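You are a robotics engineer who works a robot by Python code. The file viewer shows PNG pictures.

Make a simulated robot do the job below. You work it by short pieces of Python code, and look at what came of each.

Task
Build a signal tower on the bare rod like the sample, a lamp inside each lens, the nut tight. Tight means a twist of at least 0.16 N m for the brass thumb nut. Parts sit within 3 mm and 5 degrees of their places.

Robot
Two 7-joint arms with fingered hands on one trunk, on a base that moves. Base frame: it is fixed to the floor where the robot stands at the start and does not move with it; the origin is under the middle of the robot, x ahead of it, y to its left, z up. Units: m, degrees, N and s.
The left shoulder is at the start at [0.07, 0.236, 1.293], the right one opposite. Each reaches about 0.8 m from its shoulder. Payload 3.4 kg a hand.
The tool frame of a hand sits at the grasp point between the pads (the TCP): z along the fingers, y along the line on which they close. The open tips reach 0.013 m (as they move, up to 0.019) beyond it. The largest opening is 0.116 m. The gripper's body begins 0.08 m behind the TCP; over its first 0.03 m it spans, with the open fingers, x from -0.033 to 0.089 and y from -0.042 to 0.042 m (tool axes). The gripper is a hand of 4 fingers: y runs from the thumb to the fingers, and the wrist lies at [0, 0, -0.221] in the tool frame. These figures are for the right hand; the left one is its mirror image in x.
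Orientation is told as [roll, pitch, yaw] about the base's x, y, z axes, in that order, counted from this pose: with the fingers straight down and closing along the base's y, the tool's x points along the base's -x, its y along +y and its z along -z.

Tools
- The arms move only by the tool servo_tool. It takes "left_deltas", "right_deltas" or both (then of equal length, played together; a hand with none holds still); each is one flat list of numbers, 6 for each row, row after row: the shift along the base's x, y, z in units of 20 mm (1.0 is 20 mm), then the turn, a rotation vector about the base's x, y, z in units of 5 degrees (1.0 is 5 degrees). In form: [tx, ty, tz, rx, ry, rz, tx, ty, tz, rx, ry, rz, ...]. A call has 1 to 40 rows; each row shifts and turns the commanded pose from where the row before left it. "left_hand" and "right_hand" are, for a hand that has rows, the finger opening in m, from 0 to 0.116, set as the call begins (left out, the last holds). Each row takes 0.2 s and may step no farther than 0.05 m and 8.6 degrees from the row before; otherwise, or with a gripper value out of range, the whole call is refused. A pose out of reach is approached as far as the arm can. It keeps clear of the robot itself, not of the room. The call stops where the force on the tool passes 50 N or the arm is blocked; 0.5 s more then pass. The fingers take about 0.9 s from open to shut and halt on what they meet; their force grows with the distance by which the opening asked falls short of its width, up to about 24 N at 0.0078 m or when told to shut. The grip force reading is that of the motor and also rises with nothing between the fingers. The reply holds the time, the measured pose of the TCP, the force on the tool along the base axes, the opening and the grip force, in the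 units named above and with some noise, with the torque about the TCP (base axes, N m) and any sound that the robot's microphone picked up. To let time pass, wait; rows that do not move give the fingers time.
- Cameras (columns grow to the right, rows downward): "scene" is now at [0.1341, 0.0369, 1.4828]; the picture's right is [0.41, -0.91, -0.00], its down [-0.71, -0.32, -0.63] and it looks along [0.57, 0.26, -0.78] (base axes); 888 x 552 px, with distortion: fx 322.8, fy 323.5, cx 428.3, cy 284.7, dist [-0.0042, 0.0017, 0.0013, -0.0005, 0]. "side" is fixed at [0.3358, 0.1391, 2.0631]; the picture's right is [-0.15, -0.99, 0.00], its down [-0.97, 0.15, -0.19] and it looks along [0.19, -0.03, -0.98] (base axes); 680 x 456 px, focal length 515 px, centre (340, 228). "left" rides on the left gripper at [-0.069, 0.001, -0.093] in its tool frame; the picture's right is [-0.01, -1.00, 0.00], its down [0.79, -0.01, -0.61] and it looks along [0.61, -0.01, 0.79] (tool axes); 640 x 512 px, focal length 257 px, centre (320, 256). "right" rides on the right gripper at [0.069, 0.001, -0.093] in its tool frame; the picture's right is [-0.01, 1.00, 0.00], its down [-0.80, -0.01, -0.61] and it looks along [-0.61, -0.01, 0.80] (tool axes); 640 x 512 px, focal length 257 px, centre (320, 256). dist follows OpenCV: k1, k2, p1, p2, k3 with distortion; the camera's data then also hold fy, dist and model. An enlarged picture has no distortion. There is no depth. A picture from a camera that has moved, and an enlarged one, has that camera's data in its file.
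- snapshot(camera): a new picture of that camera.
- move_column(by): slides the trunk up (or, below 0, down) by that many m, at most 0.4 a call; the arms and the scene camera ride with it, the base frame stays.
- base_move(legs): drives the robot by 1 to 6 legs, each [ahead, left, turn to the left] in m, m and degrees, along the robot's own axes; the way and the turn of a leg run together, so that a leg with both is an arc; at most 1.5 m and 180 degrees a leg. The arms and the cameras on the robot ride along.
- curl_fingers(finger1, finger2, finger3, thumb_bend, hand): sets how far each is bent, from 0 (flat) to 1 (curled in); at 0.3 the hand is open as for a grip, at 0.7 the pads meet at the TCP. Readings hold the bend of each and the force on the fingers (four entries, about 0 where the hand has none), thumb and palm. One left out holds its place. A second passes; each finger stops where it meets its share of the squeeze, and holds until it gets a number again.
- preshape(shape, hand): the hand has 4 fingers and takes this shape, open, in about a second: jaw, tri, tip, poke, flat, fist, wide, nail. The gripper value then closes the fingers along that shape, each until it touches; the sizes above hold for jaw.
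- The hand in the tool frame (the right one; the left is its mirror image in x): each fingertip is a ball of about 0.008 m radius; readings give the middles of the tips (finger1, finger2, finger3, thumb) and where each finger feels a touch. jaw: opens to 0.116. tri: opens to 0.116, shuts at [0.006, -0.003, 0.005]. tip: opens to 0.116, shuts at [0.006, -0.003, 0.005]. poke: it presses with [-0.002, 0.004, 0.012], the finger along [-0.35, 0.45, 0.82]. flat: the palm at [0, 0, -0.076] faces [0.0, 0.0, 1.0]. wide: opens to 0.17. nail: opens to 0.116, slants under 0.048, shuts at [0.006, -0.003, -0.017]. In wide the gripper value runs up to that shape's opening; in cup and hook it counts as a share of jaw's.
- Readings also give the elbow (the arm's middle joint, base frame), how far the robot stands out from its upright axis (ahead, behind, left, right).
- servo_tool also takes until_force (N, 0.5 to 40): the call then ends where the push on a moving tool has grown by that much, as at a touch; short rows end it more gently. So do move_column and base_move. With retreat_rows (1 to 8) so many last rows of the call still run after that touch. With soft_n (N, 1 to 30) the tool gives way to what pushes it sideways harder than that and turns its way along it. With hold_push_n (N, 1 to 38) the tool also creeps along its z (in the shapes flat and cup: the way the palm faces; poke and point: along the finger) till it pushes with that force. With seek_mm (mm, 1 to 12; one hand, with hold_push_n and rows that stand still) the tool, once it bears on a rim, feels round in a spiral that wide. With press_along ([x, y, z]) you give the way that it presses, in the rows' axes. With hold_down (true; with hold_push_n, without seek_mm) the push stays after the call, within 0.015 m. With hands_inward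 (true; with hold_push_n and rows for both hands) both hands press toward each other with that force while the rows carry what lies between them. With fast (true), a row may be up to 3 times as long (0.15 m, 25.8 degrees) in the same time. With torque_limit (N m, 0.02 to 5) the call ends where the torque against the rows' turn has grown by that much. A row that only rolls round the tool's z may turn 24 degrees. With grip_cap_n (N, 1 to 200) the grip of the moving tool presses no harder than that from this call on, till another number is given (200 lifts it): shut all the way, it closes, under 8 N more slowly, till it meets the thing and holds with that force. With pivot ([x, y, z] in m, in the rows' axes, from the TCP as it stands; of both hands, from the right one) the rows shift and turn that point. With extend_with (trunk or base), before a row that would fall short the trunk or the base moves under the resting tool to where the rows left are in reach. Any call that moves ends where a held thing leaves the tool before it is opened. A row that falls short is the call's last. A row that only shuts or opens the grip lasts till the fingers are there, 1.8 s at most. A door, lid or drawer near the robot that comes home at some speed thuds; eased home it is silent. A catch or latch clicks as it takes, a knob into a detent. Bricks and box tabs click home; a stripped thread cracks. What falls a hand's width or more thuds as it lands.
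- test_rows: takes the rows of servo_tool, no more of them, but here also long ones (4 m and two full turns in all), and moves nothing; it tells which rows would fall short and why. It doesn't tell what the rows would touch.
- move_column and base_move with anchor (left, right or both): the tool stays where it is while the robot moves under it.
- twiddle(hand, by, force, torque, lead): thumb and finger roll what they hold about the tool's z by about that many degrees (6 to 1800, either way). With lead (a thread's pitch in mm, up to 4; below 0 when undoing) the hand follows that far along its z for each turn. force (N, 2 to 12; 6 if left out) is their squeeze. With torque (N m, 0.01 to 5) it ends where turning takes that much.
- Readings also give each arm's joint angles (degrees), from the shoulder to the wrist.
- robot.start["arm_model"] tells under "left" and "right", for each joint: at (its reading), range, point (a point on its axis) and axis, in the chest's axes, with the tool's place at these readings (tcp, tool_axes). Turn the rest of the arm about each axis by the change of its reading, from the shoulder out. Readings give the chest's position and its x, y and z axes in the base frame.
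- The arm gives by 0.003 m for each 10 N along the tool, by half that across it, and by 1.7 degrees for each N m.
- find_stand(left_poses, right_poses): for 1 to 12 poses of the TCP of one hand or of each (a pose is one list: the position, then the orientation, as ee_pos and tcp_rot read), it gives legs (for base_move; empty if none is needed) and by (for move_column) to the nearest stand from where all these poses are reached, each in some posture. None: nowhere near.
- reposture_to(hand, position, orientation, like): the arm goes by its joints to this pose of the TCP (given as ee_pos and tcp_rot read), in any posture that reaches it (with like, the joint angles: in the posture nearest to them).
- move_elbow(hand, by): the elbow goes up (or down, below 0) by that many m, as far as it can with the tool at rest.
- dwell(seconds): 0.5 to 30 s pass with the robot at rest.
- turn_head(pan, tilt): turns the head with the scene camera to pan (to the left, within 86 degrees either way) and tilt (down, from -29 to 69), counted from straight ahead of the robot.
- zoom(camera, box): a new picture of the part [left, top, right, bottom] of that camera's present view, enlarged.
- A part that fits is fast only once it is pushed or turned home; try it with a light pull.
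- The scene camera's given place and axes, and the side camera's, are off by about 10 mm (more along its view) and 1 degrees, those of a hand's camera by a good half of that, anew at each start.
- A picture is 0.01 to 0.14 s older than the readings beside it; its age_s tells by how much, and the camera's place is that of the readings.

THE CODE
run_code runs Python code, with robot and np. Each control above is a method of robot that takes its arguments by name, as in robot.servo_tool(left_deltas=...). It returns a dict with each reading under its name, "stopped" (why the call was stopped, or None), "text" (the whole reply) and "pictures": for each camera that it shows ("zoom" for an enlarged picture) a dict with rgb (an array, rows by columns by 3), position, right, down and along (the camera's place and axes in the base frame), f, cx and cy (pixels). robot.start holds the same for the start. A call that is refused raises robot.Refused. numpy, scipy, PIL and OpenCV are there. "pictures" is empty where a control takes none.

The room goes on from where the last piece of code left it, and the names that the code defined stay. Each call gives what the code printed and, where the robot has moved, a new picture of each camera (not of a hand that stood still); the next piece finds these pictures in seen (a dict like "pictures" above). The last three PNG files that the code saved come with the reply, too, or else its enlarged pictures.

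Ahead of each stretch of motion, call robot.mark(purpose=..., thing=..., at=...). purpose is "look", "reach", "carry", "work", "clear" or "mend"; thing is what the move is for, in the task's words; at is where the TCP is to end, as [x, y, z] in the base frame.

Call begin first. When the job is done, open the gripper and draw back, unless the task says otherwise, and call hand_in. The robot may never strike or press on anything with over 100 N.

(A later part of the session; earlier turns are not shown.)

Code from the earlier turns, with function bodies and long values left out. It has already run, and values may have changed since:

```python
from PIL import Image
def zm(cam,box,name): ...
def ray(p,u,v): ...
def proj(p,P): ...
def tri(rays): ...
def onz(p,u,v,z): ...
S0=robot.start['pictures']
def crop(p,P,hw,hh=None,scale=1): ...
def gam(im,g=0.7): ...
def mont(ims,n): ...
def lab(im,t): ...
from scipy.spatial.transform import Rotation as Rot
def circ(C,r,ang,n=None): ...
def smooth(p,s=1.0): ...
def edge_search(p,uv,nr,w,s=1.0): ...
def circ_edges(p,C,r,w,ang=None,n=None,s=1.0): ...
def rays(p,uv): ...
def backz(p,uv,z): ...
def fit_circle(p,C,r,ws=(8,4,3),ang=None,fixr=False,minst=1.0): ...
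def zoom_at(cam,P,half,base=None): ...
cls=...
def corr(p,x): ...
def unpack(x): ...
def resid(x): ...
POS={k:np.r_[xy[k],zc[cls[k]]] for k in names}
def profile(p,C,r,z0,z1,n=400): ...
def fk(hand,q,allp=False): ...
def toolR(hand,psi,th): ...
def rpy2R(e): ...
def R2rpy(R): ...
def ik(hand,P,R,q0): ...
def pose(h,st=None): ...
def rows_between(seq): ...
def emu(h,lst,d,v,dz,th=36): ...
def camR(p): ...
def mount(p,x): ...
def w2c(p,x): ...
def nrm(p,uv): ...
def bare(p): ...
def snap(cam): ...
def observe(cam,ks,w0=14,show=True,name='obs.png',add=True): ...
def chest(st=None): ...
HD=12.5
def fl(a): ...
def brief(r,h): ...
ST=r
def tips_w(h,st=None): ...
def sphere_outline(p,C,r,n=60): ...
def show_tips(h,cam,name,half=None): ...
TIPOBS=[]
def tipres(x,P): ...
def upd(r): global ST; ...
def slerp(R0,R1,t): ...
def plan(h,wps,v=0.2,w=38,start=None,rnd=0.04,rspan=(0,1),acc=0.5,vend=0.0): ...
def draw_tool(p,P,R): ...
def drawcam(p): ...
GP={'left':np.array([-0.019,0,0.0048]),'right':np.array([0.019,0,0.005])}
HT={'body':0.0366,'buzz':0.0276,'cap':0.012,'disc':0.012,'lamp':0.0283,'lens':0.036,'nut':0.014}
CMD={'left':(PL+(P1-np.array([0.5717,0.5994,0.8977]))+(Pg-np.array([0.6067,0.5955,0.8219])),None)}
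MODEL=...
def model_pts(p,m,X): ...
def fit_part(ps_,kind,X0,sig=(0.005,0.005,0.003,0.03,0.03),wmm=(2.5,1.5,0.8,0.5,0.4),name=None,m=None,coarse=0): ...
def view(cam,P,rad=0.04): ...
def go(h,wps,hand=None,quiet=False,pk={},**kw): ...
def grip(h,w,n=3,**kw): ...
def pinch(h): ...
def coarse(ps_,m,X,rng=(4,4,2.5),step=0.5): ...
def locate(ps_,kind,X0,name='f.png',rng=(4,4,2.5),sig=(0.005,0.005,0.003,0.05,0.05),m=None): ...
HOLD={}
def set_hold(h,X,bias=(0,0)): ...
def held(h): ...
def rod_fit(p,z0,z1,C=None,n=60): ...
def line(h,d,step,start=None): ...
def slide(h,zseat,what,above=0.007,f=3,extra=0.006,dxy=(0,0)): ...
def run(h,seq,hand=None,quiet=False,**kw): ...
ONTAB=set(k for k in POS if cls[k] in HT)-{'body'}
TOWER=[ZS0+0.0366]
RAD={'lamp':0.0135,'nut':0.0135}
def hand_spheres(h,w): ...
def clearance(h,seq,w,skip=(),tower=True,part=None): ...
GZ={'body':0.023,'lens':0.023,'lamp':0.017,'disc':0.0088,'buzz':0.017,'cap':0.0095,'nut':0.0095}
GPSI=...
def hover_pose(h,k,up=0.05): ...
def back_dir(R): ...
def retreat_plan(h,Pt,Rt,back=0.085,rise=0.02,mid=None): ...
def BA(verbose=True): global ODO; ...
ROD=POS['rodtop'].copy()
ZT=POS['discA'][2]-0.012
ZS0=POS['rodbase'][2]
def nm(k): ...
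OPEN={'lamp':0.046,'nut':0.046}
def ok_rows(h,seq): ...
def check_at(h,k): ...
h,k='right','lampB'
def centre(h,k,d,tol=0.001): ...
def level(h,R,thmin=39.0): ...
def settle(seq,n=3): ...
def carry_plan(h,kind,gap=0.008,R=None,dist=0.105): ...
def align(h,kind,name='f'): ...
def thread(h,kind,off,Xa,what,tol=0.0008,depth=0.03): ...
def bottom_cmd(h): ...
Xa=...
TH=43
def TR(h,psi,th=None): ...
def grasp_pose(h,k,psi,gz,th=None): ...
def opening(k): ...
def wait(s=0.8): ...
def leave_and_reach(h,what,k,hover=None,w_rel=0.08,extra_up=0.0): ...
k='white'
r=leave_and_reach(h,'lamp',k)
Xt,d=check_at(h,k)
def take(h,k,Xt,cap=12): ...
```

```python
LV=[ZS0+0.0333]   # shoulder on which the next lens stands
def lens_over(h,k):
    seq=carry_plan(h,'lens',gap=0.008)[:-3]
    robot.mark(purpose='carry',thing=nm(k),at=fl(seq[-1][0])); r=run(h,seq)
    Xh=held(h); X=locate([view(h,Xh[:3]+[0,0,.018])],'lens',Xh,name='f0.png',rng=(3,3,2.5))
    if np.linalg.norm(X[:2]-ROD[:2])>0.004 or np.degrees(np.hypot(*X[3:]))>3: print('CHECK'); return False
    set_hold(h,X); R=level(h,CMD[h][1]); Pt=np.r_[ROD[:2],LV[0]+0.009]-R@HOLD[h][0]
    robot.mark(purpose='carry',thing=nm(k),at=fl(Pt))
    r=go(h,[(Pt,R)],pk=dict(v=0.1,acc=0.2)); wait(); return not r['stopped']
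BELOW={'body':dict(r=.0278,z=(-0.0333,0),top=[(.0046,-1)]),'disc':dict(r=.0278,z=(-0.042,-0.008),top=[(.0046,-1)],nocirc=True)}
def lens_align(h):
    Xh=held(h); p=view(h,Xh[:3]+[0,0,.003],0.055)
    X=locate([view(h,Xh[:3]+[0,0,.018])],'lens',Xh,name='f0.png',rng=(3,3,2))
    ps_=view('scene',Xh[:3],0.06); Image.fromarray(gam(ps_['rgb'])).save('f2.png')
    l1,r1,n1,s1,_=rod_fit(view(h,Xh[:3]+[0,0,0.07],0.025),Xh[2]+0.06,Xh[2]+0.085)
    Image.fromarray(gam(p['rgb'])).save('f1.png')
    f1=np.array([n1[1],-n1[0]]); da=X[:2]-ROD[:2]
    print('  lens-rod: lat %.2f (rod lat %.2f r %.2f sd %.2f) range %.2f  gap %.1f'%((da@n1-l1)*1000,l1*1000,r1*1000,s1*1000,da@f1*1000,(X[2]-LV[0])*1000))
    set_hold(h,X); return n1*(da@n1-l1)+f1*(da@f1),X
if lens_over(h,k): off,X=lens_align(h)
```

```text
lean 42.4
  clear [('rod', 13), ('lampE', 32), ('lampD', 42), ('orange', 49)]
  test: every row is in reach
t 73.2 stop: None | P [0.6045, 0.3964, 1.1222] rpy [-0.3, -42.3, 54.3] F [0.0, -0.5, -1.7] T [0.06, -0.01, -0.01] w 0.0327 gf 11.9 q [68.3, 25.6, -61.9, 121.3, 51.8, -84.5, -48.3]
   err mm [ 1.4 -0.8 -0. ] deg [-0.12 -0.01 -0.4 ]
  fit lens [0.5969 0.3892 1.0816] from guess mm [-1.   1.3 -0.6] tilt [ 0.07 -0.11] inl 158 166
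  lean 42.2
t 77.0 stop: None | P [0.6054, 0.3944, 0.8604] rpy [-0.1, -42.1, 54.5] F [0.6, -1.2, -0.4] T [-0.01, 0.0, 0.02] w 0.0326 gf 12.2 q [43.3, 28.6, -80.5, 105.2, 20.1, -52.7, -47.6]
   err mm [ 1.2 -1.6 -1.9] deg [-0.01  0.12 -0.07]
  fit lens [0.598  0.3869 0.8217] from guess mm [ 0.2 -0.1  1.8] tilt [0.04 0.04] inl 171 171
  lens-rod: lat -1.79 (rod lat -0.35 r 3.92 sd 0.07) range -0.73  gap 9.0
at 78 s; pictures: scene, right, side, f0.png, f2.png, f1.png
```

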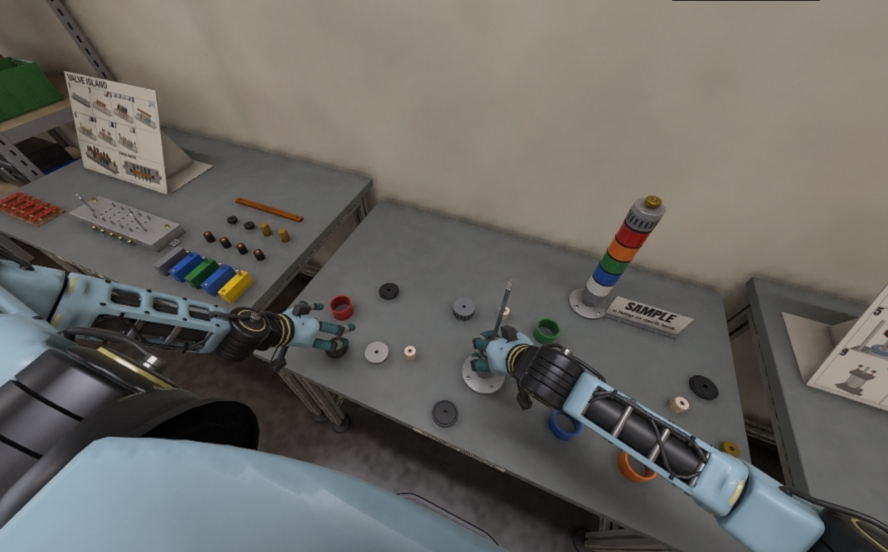

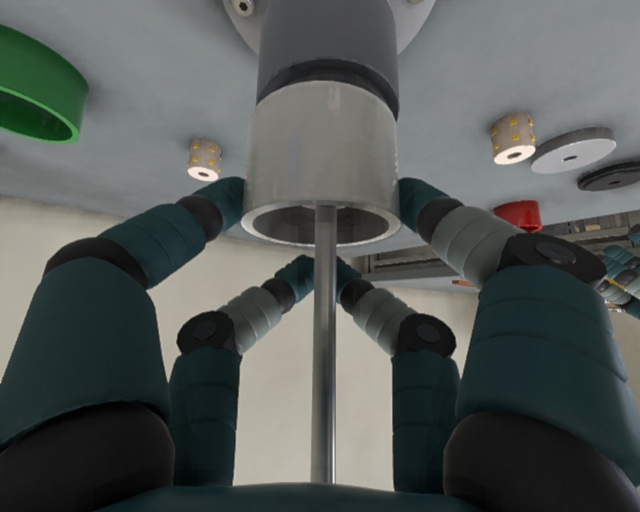

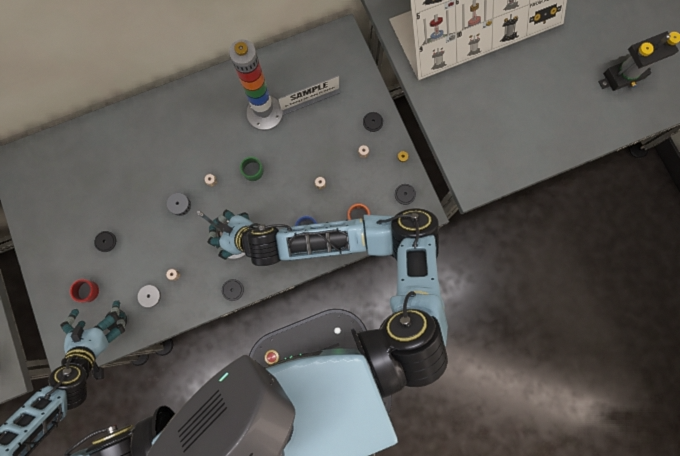

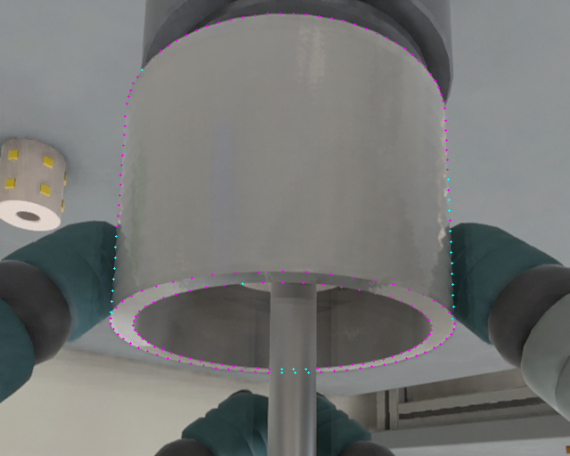

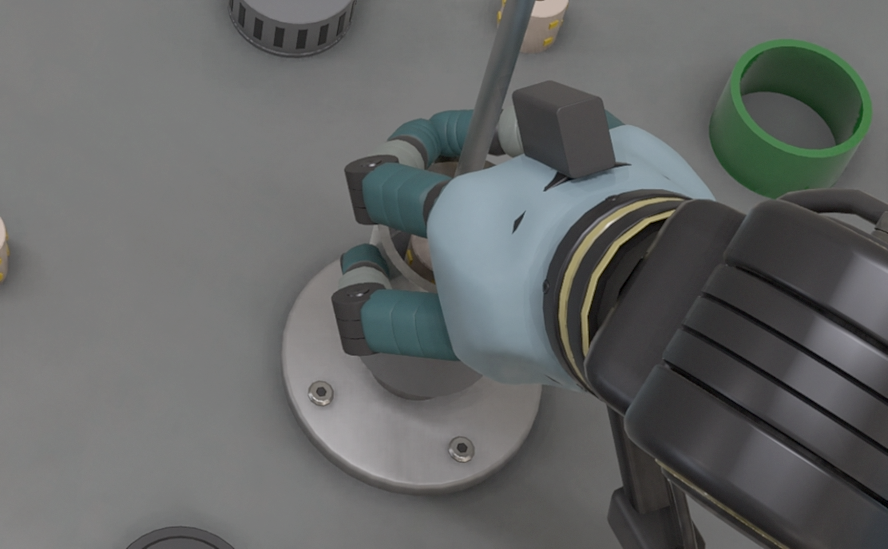

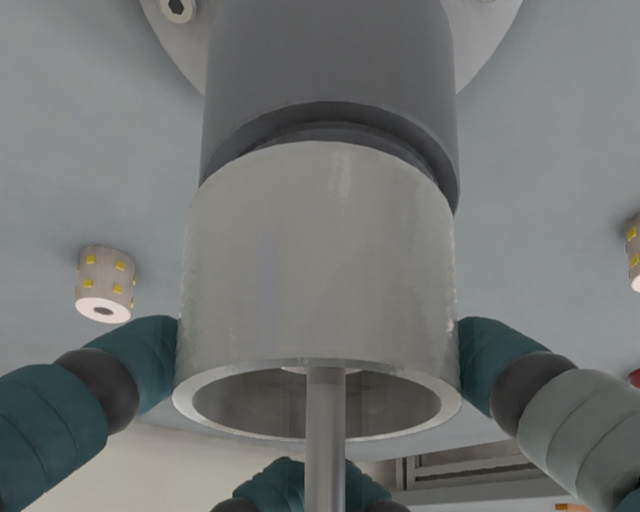

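```python
def lens_seat(h,k,off,X):
    gap=X[2]-LV[0]
    if np.linalg.norm(off)>0.001:
        e=np.r_[-off,-max(0,gap-0.006)]; robot.mark(purpose='carry',thing=nm(k),at=fl(CMD[h][0]+e))
        run(h,line(h,e,0.002)); wait(0.5); off,X=lens_align(h); gap=X[2]-LV[0]
    seq=line(h,np.r_[-off,-0.0015],0.002); seq+=line(h,[0,0,-(gap+0.004)],0.0015,seq[-1])[1:]
    robot.mark(purpose='carry',thing=nm(k),at=fl(CMD[h][0]+np.r_[-off,-gap]))
    r=run(h,seq,until_force=4); r=wait(0.5); print('  mean F',r[h+'_mean force'])
    return lens_align(h)
off,X=lens_seat(h,k,off,X)
```

```text
t 78.7 stop: None | P [0.6034, 0.3964, 0.8589] rpy [-0.1, -42.1, 54.5] F [-0.4, 0.7, -0.5] T [0.0, -0.01, -0.04] w 0.0326 gf 12.2 q [43.0, 28.2, -80.7, 104.8, 19.6, -52.5, -47.4]
   err mm [ 0.2 -1.2 -0.4] deg [-0.01  0.12 -0.07]
  fit lens [0.5962 0.3874 0.8183] from guess mm [ 0.4 -1.8 -1.7] tilt [-0.01 -0.03] inl 160 160
  lens-rod: lat 0.28 (rod lat -0.70 r 3.97 sd 0.02) range -1.25  gap 5.6
t 81.3 stop: stopped in row 8 (right hand): the force on the tool changed by as much as was asked; the commanded pose now lies on the row's line, as far along as the tool got | P [0.6039, 0.3992, 0.8518] rpy [-0.2, -42.1, 54.5] F [0.0, -1.4, 2.1] T [-0.03, -0.04, 0.02] w 0.0326 gf 12.1 q [42.7, 27.6, -80.9, 103.3, 19.2, -51.7, -47.5]
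   err mm [-0.2  0.7  3.6] deg [-0.05  0.06 -0.14]
  mean F [-0.04, -0.71, 1.36]
  fit lens [0.5966 0.39   0.813 ] from guess mm [-0.2 -0.1  1.7] tilt [-0.06 -0.01] inl 167 170
  lens-rod: lat 0.54 (rod lat 0.27 r 3.95 sd 0.05) range 1.00  gap 0.3
at 82 s; pictures: scene, right, side, f0.png, f2.png, f1.png
```

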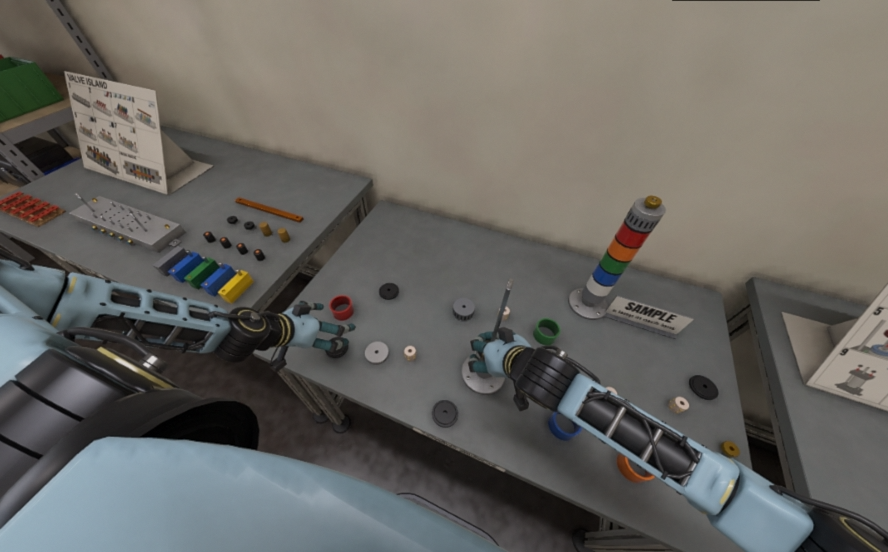

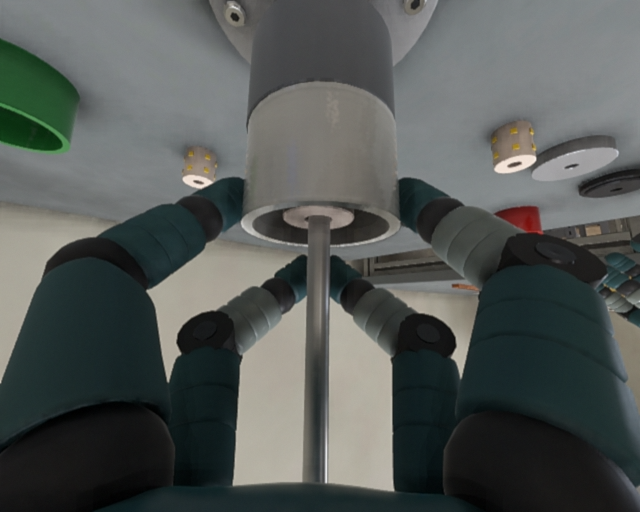

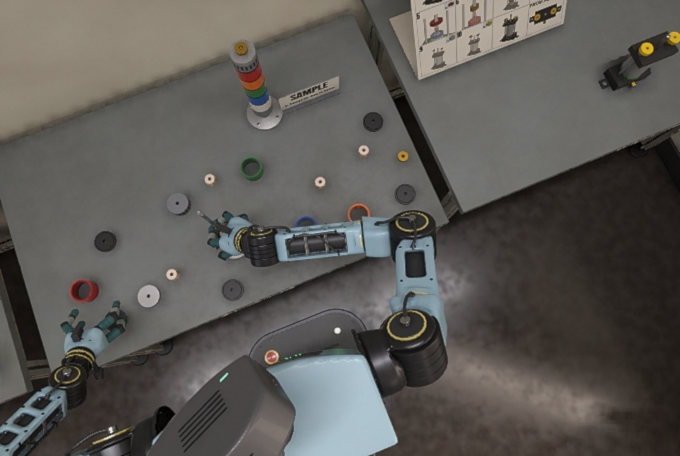

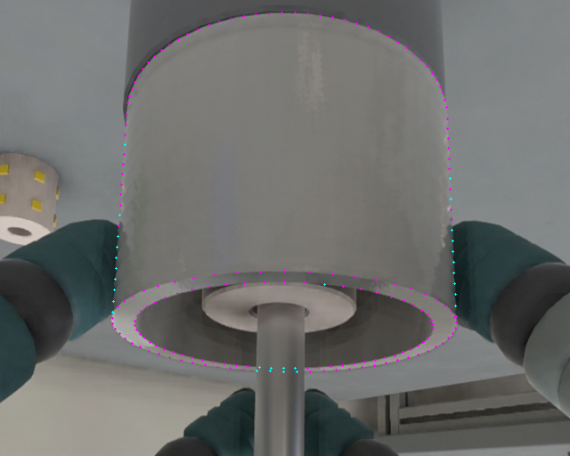

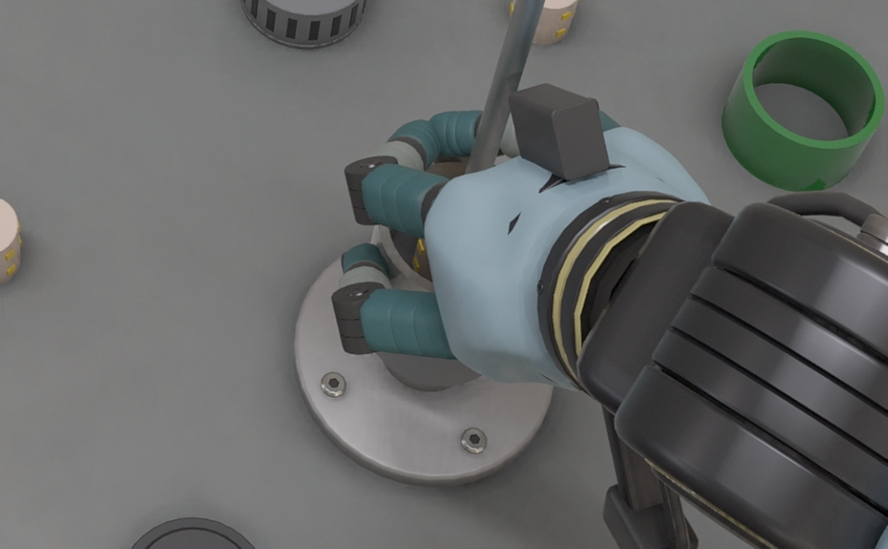

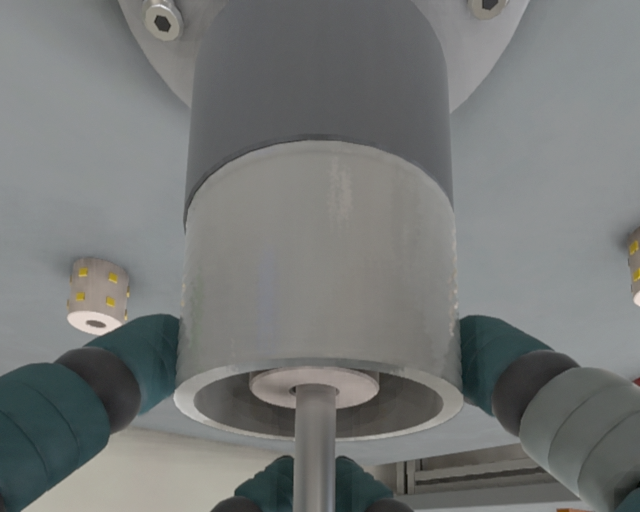

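```python
TOWER[0]=LV[0]+0.036
r=leave_and_reach('right','white lens','blue',hover=0.07)
Image.fromarray(gam(view('scene',np.r_[ROD[:2],LV[0]],0.06)['rgb'])).save('f2.png')
h,k='left','discA'
Pg,Rg=grasp_pose(h,k,GPSI[k],GZ['disc']+0.003)
seq=plan(h,[(Pg,Rg)],start=CMD[h],v=0.08,acc=0.25)
if clearance(h,seq,0.08)>0.003 and ok_rows(h,seq):
    robot.mark(purpose='reach',thing=nm(k),at=fl(Pg)); r=run(h,settle(seq,2)); print(r[h+'_fingertips'])
    Xt,d=check_at(h,k)
```

```text
clear [('tower', 11), ('rod', 13), ('foot', 77), ('blue', 83)]
  clear [('tower', 35), ('rod', 51), ('blue', 52), ('orange', 84)]
  test: every row is in reach
   tips [[0.0182, 0.0479, 0.0049], [-0.0182, 0.0484, 0.0045], [-0.0188, -0.0477, 0.0042], [0.0181, -0.048, 0.0045]] [0.0, 0.0, 0.0, 0.0, 0.0, 0.0]
t 85.7 stop: None | P [0.6051, 0.1998, 0.8513] rpy [0.1, -43.0, 37.5] F [-0.8, 0.2, 0.1] T [0.02, 0.0, -0.01] w 0.0807 gf 0.0 q [28.1, 62.6, -74.3, 126.1, 5.3, -46.3, -28.8]
   err mm [ 1.7 -3.   0.2] deg [0.06 0.04 0.07]
  clear [('discA', 11), ('cap', 22), ('red', 25), ('lampA', 105)]
  test: every row is in reach
t 87.4 stop: None | P [0.4498, 0.7102, 0.7682] rpy [0.0, 42.9, -177.5] F [0.5, -0.9, 0.4] T [-0.01, 0.02, 0.0] w 0.081 gf 0.0 q [-0.4, 82.0, -60.5, 106.3, -41.2, -20.0, 26.4]
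   err mm [-0.2  1.5  0.4] deg [-0.   0.1  0. ]
[[-0.0186, 0.0481, 0.0045], [0.0192, 0.0476, 0.0045], [0.0185, -0.0485, 0.0056], [-0.0178, -0.0482, 0.0047]]
  fit disc [0.4396 0.7083 0.7392] from guess mm [ 0.2  0.1 -0.3] tilt [-0.01  0.05] inl 96 111
  pinch-part: ahead -0.4 left 1.4 up 12.6
at 87 s; pictures: scene, right, left, side, f2.png, f0.png
```

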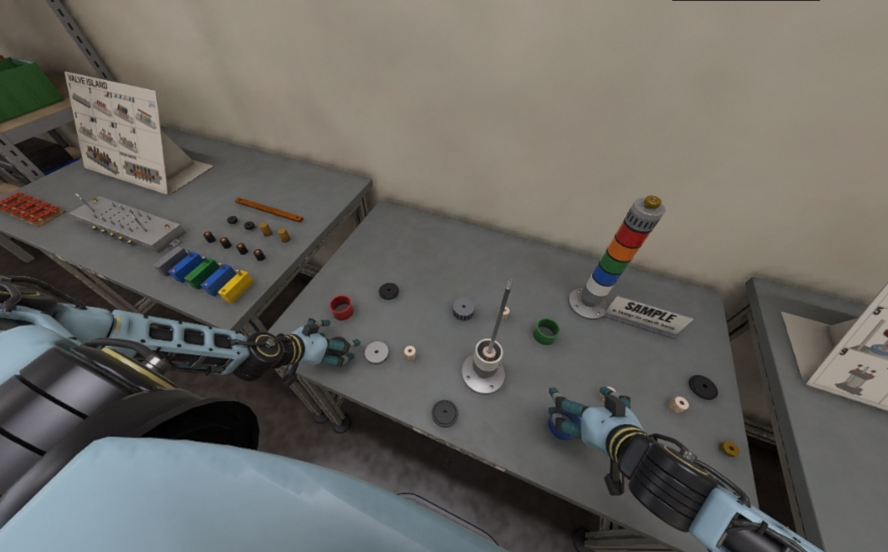

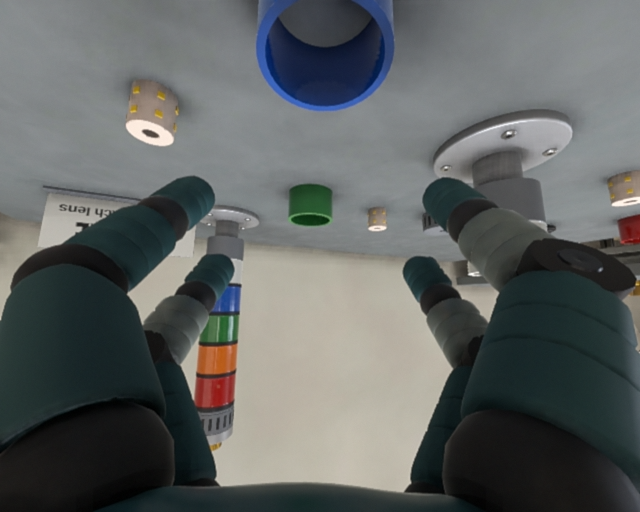

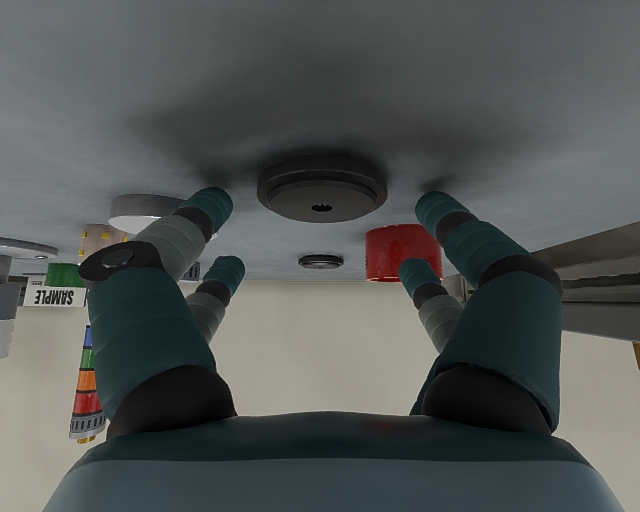

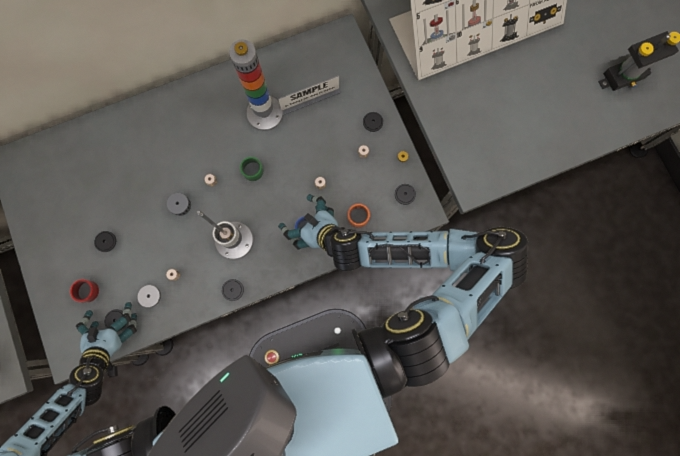

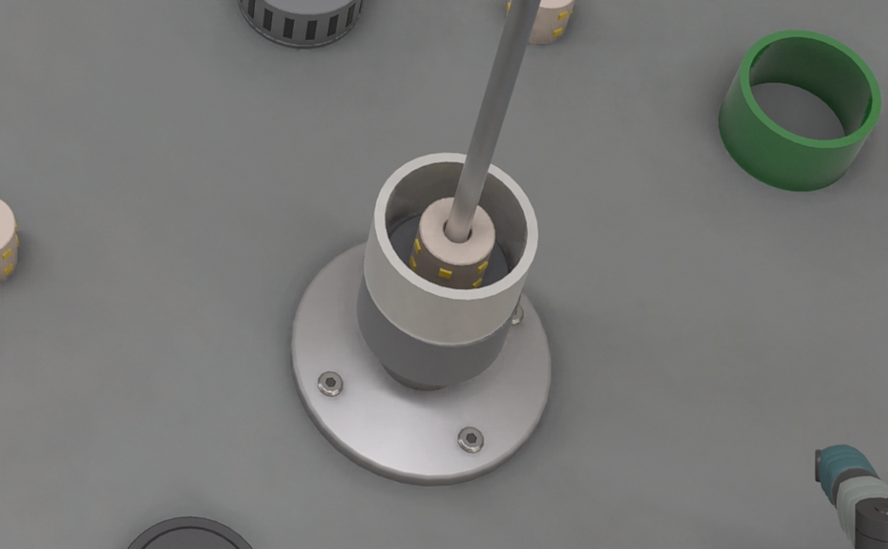

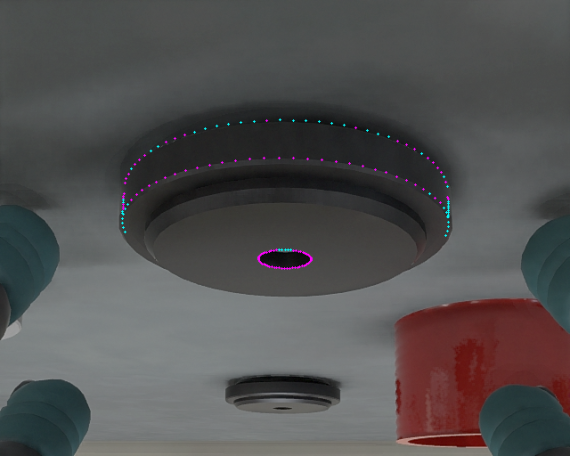

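```python
p=view(h,Xt[:3]+[0,0,0.006])
Cc,rr,uv,e=fit_circle(p,Xt[:3]+[0,0,0.012],0.0225,ws=(6,4,3)); print('spigot top r',rr,Cc-Xt[:3],len(uv))
print(profile(p,Xt[:3],0.0278,Xt[2]-0.002,Xt[2]+0.012,140),Xt[2])
e=np.r_[-d[:2],-0.001]
seq=line(h,e,0.002); seq+=line(h,[0,0,-0.008],0.001,seq[-1])[1:]
robot.mark(purpose='reach',thing=nm(k),at=fl(CMD[h][0]+[0,0,-0.004]))
r=run(h,seq,until_force=1.5); r=wait(0.5); print(r[h+'_mean force'],r[h+'_finger forces'],r.get(h+'_touch'))
Xt,d=check_at(h,k)
```

```text
spigot top r 0.02253419876653038 [-1.81061576e-04 -9.69738701e-06  1.20000000e-02] 114
[(np.float64(737.7), 1.1), (np.float64(738.4), 2.3), (np.float64(738.9), 6.0), (np.float64(739.5), 3.2), (np.float64(741.1), 2.6), (np.float64(742.0), 6.7), (np.float64(747.2), 11.9), (np.float64(748.1), 10.5), (np.float64(749.2), 2.8), (np.float64(750.1), 1.2)] 0.739172492894339
t 88.9 stop: stopped in row 5 (left hand): the force on the tool changed by as much as was asked; the commanded pose now lies on the row's line, as far along as the tool got | P [0.4513, 0.7091, 0.7661] rpy [0.1, 42.9, -177.4] F [0.1, 0.9, -0.2] T [-0.03, -0.01, 0.0] w 0.0803 gf 0.1 q [0.0, 81.4, -60.6, 106.0, -40.4, -20.0, 25.3]
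   err mm [0.8 1.8 7.3] deg [-0.08  0.1   0.03]
[-0.13, -0.03, -0.16] [0.0, 0.1, 0.1, 0.1, 0.0, 0.0] None
  fit disc [0.4406 0.709  0.7384] from guess mm [ 1.2  0.8 -1.1] tilt [0.01 0.05] inl 110 134
  pinch-part: ahead 0.0 left -0.4 up 11.3
at 89 s; pictures: scene, side, f0.png
```

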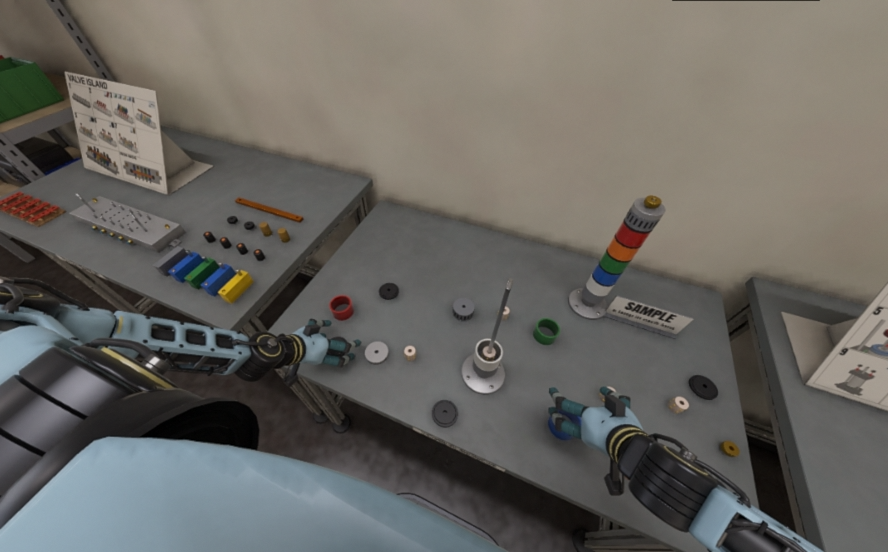

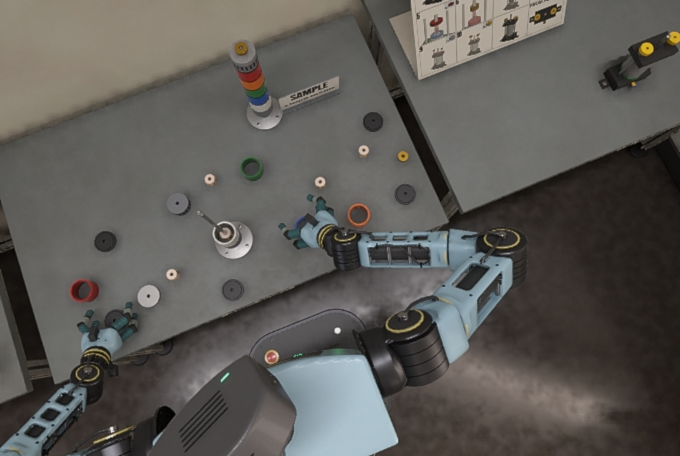

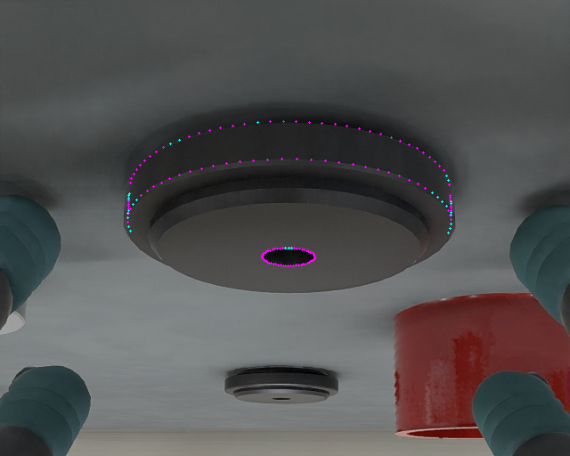

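```python
CN={'left':np.array([-0.069,0.001,-0.093]),'right':np.array([0.069,0.001,-0.093])}
RCT={}
for hh in('left','right'):
    Rs=[rpy2R(robot.start[hh+'_tcp_rot']).T@camR(S0[hh]),pose(hh)[1].T@camR(snap(hh))]
    RCT[hh]=Rot.from_matrix(Rs).mean().as_matrix(); print(hh,RCT[hh].T.round(4),np.degrees(Rot.from_matrix(Rs[0]@Rs[1].T).magnitude()))
    print(rpy2R(robot.start[hh+'_tcp_rot']).T@(S0[hh]['position']-np.array(robot.start[hh+'_ee_pos'])),pose(hh)[1].T@(snap(hh)['position']-pose(hh)[0]))
NOMT={'left':np.array([[-.019,.066,.005],[.019,.066,.005],[.019,-.066,.005],[-.019,-.066,.005]]),'right':np.array([[.019,.066,.005],[-.019,.066,.005],[-.019,-.066,.005],[.019,-.066,.005]])}
TIPOBS=[(hh,RCT[hh].T@(NOMT[hh][i%4]-CN[hh]),xy_) for i,(hh,c0,xy_) in enumerate(TIPOBS)]
BA()
ROD=POS['rodtop'].copy(); ROD[:2]=(POS['rodtop'][:2]+POS['rodbase'][:2])/2; ZT=POS['discA'][2]-0.012
print('ZT',ZT,'ZS0',ZS0,POS['rodbase'][2]); LV[0]+=POS['rodbase'][2]-ZS0; TOWER[0]+=POS['rodbase'][2]-ZS0; ZS0=POS['rodbase'][2]
def cpose(h):
    b=snap(h); R=camR(b)@RCT[h].T; return np.array(b['position'])-R@CN[h],R
MODEL['disc']=dict(r=.0278,z=(.0028,.0082),top=[(.0046,.012),(.0225,.012)])
def set_hold(h,X,bias=(0,0)):
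    P,R=cpose(h); Rp=Rot.from_rotvec([X[3]-bias[0],X[4]-bias[1],0]).as_matrix()
    HOLD[h]=(R.T@(X[:3]-P),R.T@Rp[:,2])
def held(h):
    P,R=cpose(h); a=R@HOLD[h][1]; return np.r_[P+R@HOLD[h][0],-a[1],a[0]]
def pinch(h):
    P,R=cpose(h); T=np.array(ST[h+'_fingertips']); return P+R@((T[0]+T[3])/2)
GP={'left':np.array([-0.019,0,0.005]),'right':np.array([0.019,0,0.005])}
def check_at(h,k):
    B=np.r_[POS[k][:2],ZT]; kind=cls[k]
    X=locate([view(h,B+[0,0,HT[kind]/2],0.04 if kind not in RAD else 0.026)],kind,B,name='f0.png',rng=(3,3,2.5),sig=(0.004,0.004,0.002,0.002,0.002))
    P,R=cpose(h); d=P+R@GP[h]-X[:3]; b=-back_dir(R); print('  pinch-part: ahead %.1f left %.1f up %.1f'%(d@b*1000,d@np.cross([0,0,1],b)*1000,d[2]*1000))
    return X,d
Xt,d=check_at(h,k)
Image.fromarray(gam(view(h,pinch(h),0.06)['rgb'],0.5)).save('f1.png')
Image.fromarray(gam(view('scene',pinch(h),0.05)['rgb'],0.6)).save('f2.png')
```

```text
left [[-8.700e-03 -1.000e+00  2.000e-04]
 [ 7.943e-01 -7.100e-03 -6.074e-01]
 [ 6.074e-01 -5.200e-03  7.944e-01]] 0.18475577667538104
[-0.06826099  0.00096088 -0.09217947] [-0.07101504  0.00189901 -0.0920648 ]
right [[-1.010e-02  9.999e-01 -3.000e-04]
 [-7.941e-01 -8.200e-03 -6.077e-01]
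 [-6.076e-01 -5.900e-03  7.942e-01]] 0.05812825924783567
[ 0.06766368  0.00138219 -0.09228205] [ 6.79768926e-02 -3.41736833e-05 -9.29239522e-02]
cost 15.3 n 301 shift of rod [ 0.1 -0.8 -1. ]
scene [  7.7   6.1 -26.7] [ 0.08 -0.23  0.2 ]
side [-1.5  6.9 -1.6] [ 0.03 -0.31  0.47]
right [ 0.7  1.4 11. ] [ 0.06 -0.05 -1.01]
left [-1.5  1.2 -3.6] [-0.04  0.13 -0.26]
[('scene', [-0.1, -0.2, 0.0], 0.5), ('side', [-0.0, 0.1, -0.0], 0.6), ('right', [-0.1, -0.1, -0.1], 0.4), ('scene', [0.1, 0.3, -0.1], 0.3), ('right', [0.0, 0.0, 0.7], 0.3), ('left', [-0.4, 0.4, -0.3], 0.3), ('left', [-0.4, 0.9, -0.5], 0.5), ('left', [0.1, -0.3, 0.6], 0.3), ('left', [-0.1, -0.2, 0.4], 0.3), ('right', [0.6, -0.2, -0.3], 0.2)]
rod [0.5967 0.3879 1.0732] [0.5967 0.3878 0.7782] {'body': 0.7751, 'buzz': 0.7657, 'cap': 0.7499, 'disc': 0.7503, 'lamp': 0.7668, 'lens': 0.7744, 'nut': 0.7528, 'rodbase': 0.7782, 'rodtop': 1.0732, 'samptop': 1.0768}
ZT 0.7382965700787828 ZS0 0.779417770305559 0.7781588553563604
  fit disc [0.4406 0.7079 0.7373] from guess mm [ 0.5  0.1 -1. ] tilt [0.01 0.04] inl 162 181
  pinch-part: ahead -0.6 left -0.1 up 10.2
at 89 s; pictures: f0.png, f1.png, f2.png
```

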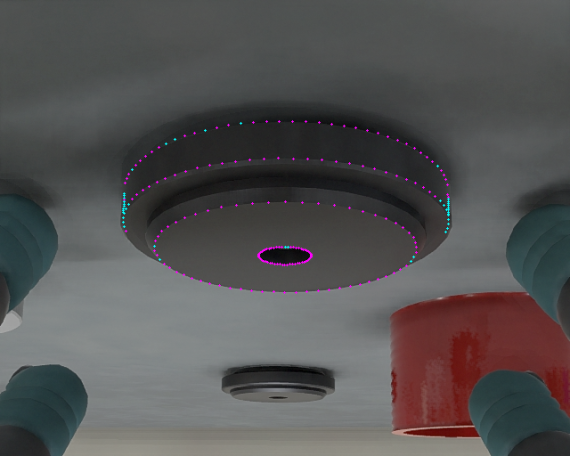

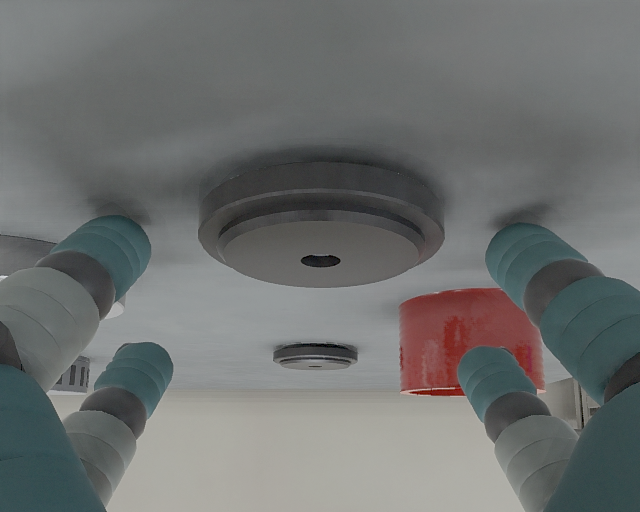

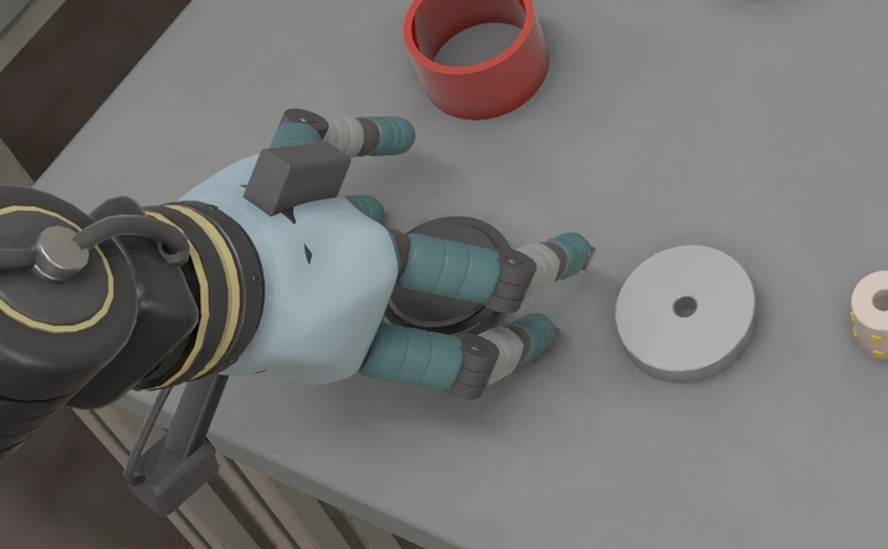

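```python
b=-back_dir(CMD[h][1])
seq=line(h,b*0.0008+[0,0,-0.005],0.001)
r=run(h,seq,until_force=3); r=wait(0.5); print(r[h+'_mean force'],r[h+'_finger forces'],r.get(h+'_touch'))
Xt,d=check_at(h,k)
```

```text
t 90.5 stop: stopped in row 3 (left hand): the force on the tool changed by as much as was asked; the commanded pose now lies on the row's line, as far along as the tool got | P [0.4512, 0.709, 0.7661] rpy [0.1, 42.9, -177.4] F [1.0, -0.1, -0.4] T [0.0, -0.03, 0.0] w 0.0798 gf 0.2 q [-0.1, 81.4, -60.6, 106.0, -40.4, -20.0, 25.4]
   err mm [0.1 1.  3.9] deg [-0.08  0.1   0.03]
[0.29, -0.08, -0.42] [0.0, 0.1, 0.1, 0.0, 0.0, 0.0] None
  fit disc [0.4408 0.7079 0.7372] from guess mm [ 0.8  0.1 -1.1] tilt [-0.    0.02] inl 163 177
  pinch-part: ahead -0.8 left -0.3 up 10.1
at 91 s; pictures: scene, side, f0.png
```

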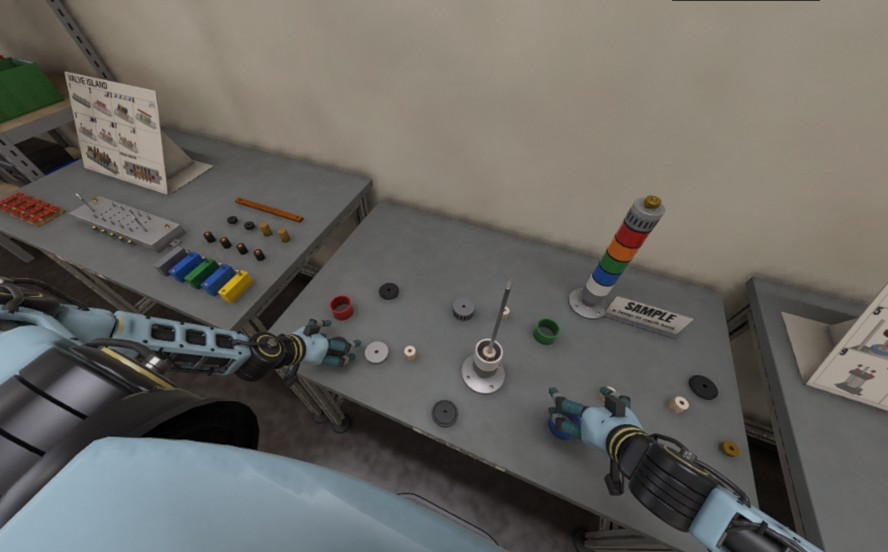

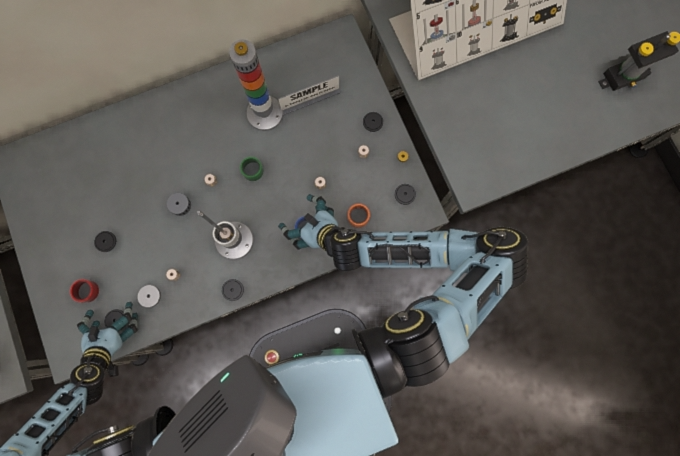

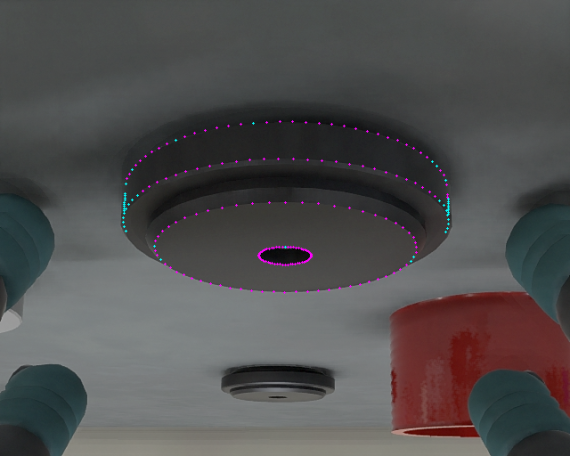

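```python
X1=take(h,k,Xt,cap=10); print(ST.get(h+'_touch')); P,R=cpose(h); print('hold',HOLD[h], 'pinch over bottom',(pinch(h)-X1[:3]).round(4))
```

```text
tips [[-0.0192, 0.0355, 0.0047], [0.0192, 0.031, 0.0049], [0.0195, -0.0307, 0.0059], [-0.0191, -0.0326, 0.0049]] [0.8, 0.0, 0.1, 0.0, 1.8, 0.1]
  forces [1.1, 0.0, 0.0, 0.1, 0.8, 0.1] F [-0.12, -0.28, 0.75] tips [[-0.0192, 0.0355, 0.0047], [0.0188, 0.0069, 0.0049], [0.0186, -0.0065, 0.0052], [-0.0179, -0.0331, 0.0046]]
  fit disc [0.44   0.7061 0.7374] from guess mm [ 0.1 -0.2  0.2] tilt [0.08 0.23] inl 171 195
[[-0.0205, 0.0335, 0.0076], None, None, [-0.0194, -0.0277, 0.0084]]
hold (array([-0.02579301,  0.00138365,  0.01253113]), array([ 0.68266342,  0.00263625, -0.7307282 ])) pinch over bottom [-0.0001  0.0002  0.0107]
at 94 s; pictures: scene, left, side, f1.png
```

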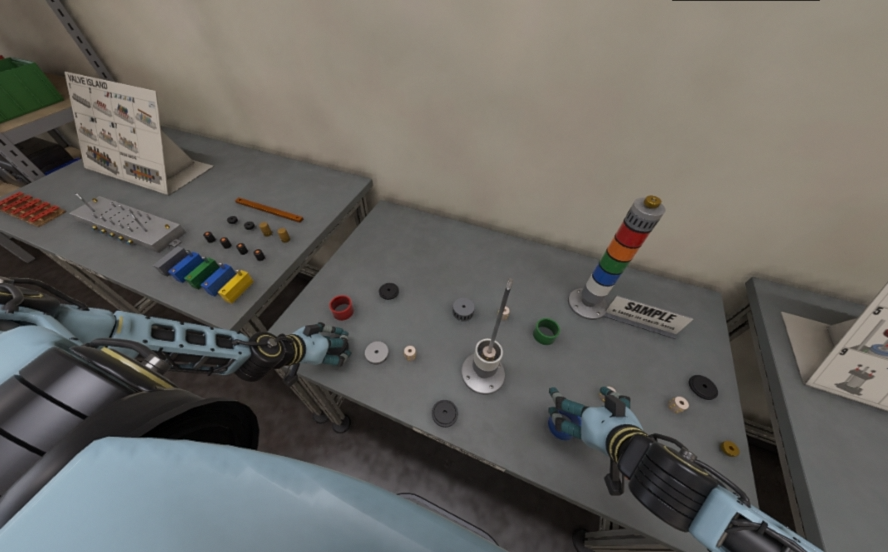

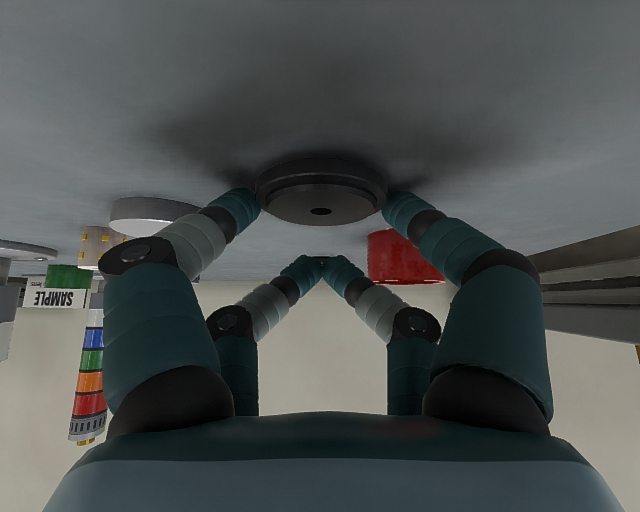

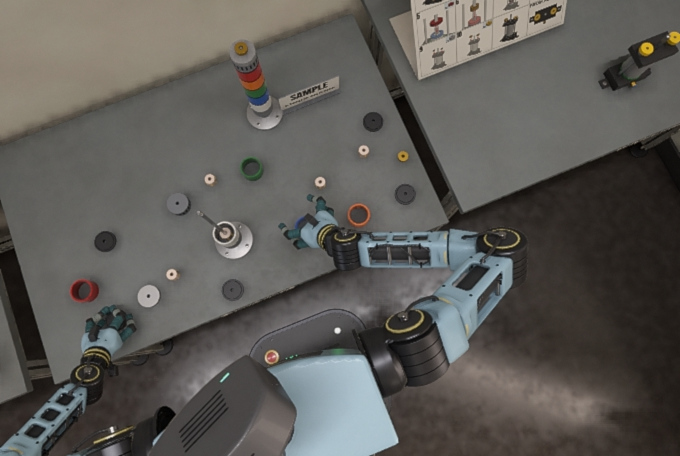

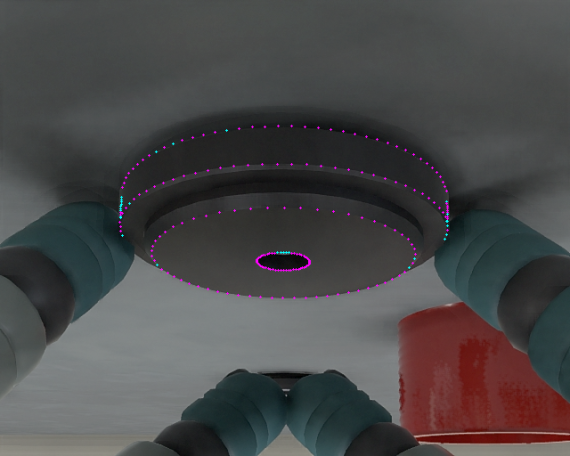

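```python
for i in range(2):
    r=wait(0.6); print(r[h+'_finger forces'],r[h+'_finger_force'],r[h+'_mean force'],r[h+'_fingertips'],r.get(h+'_touch'))
    if r[h+'_finger forces'][0]>7: break
X1=locate([view(h,X1[:3]+[0,0,0.006])],'disc',X1,name='f1.png'); set_hold(h,X1); print((pinch(h)-X1[:3]).round(4))
```

```text
[4.5, 0.0, 0.0, 0.0, 3.7, 0.0] 4.1 [0.04, -0.45, 0.56] [[-0.0194, 0.034, 0.0051], [0.0189, 0.006, 0.003], [0.0186, -0.006, 0.0038], [-0.0188, -0.032, 0.0042]] [[-0.0196, 0.0306, 0.0063], None, None, [-0.0183, -0.0256, 0.0056]]
[4.5, 0.0, 0.1, 0.1, 3.7, 0.0] 4.6 [-0.01, -0.25, 0.87] [[-0.0194, 0.034, 0.0051], [0.0189, 0.006, 0.003], [0.0186, -0.006, 0.0038], [-0.0188, -0.032, 0.0042]] [[-0.0197, 0.03, 0.0063], None, None, [-0.0189, -0.0262, 0.0048]]
  fit disc [0.439  0.7058 0.7378] from guess mm [-1.  -0.3  0.4] tilt [-0.07  0.11] inl 160 189
[0.0006 0.0005 0.0099]
at 95 s; pictures: scene, side, f1.png
```

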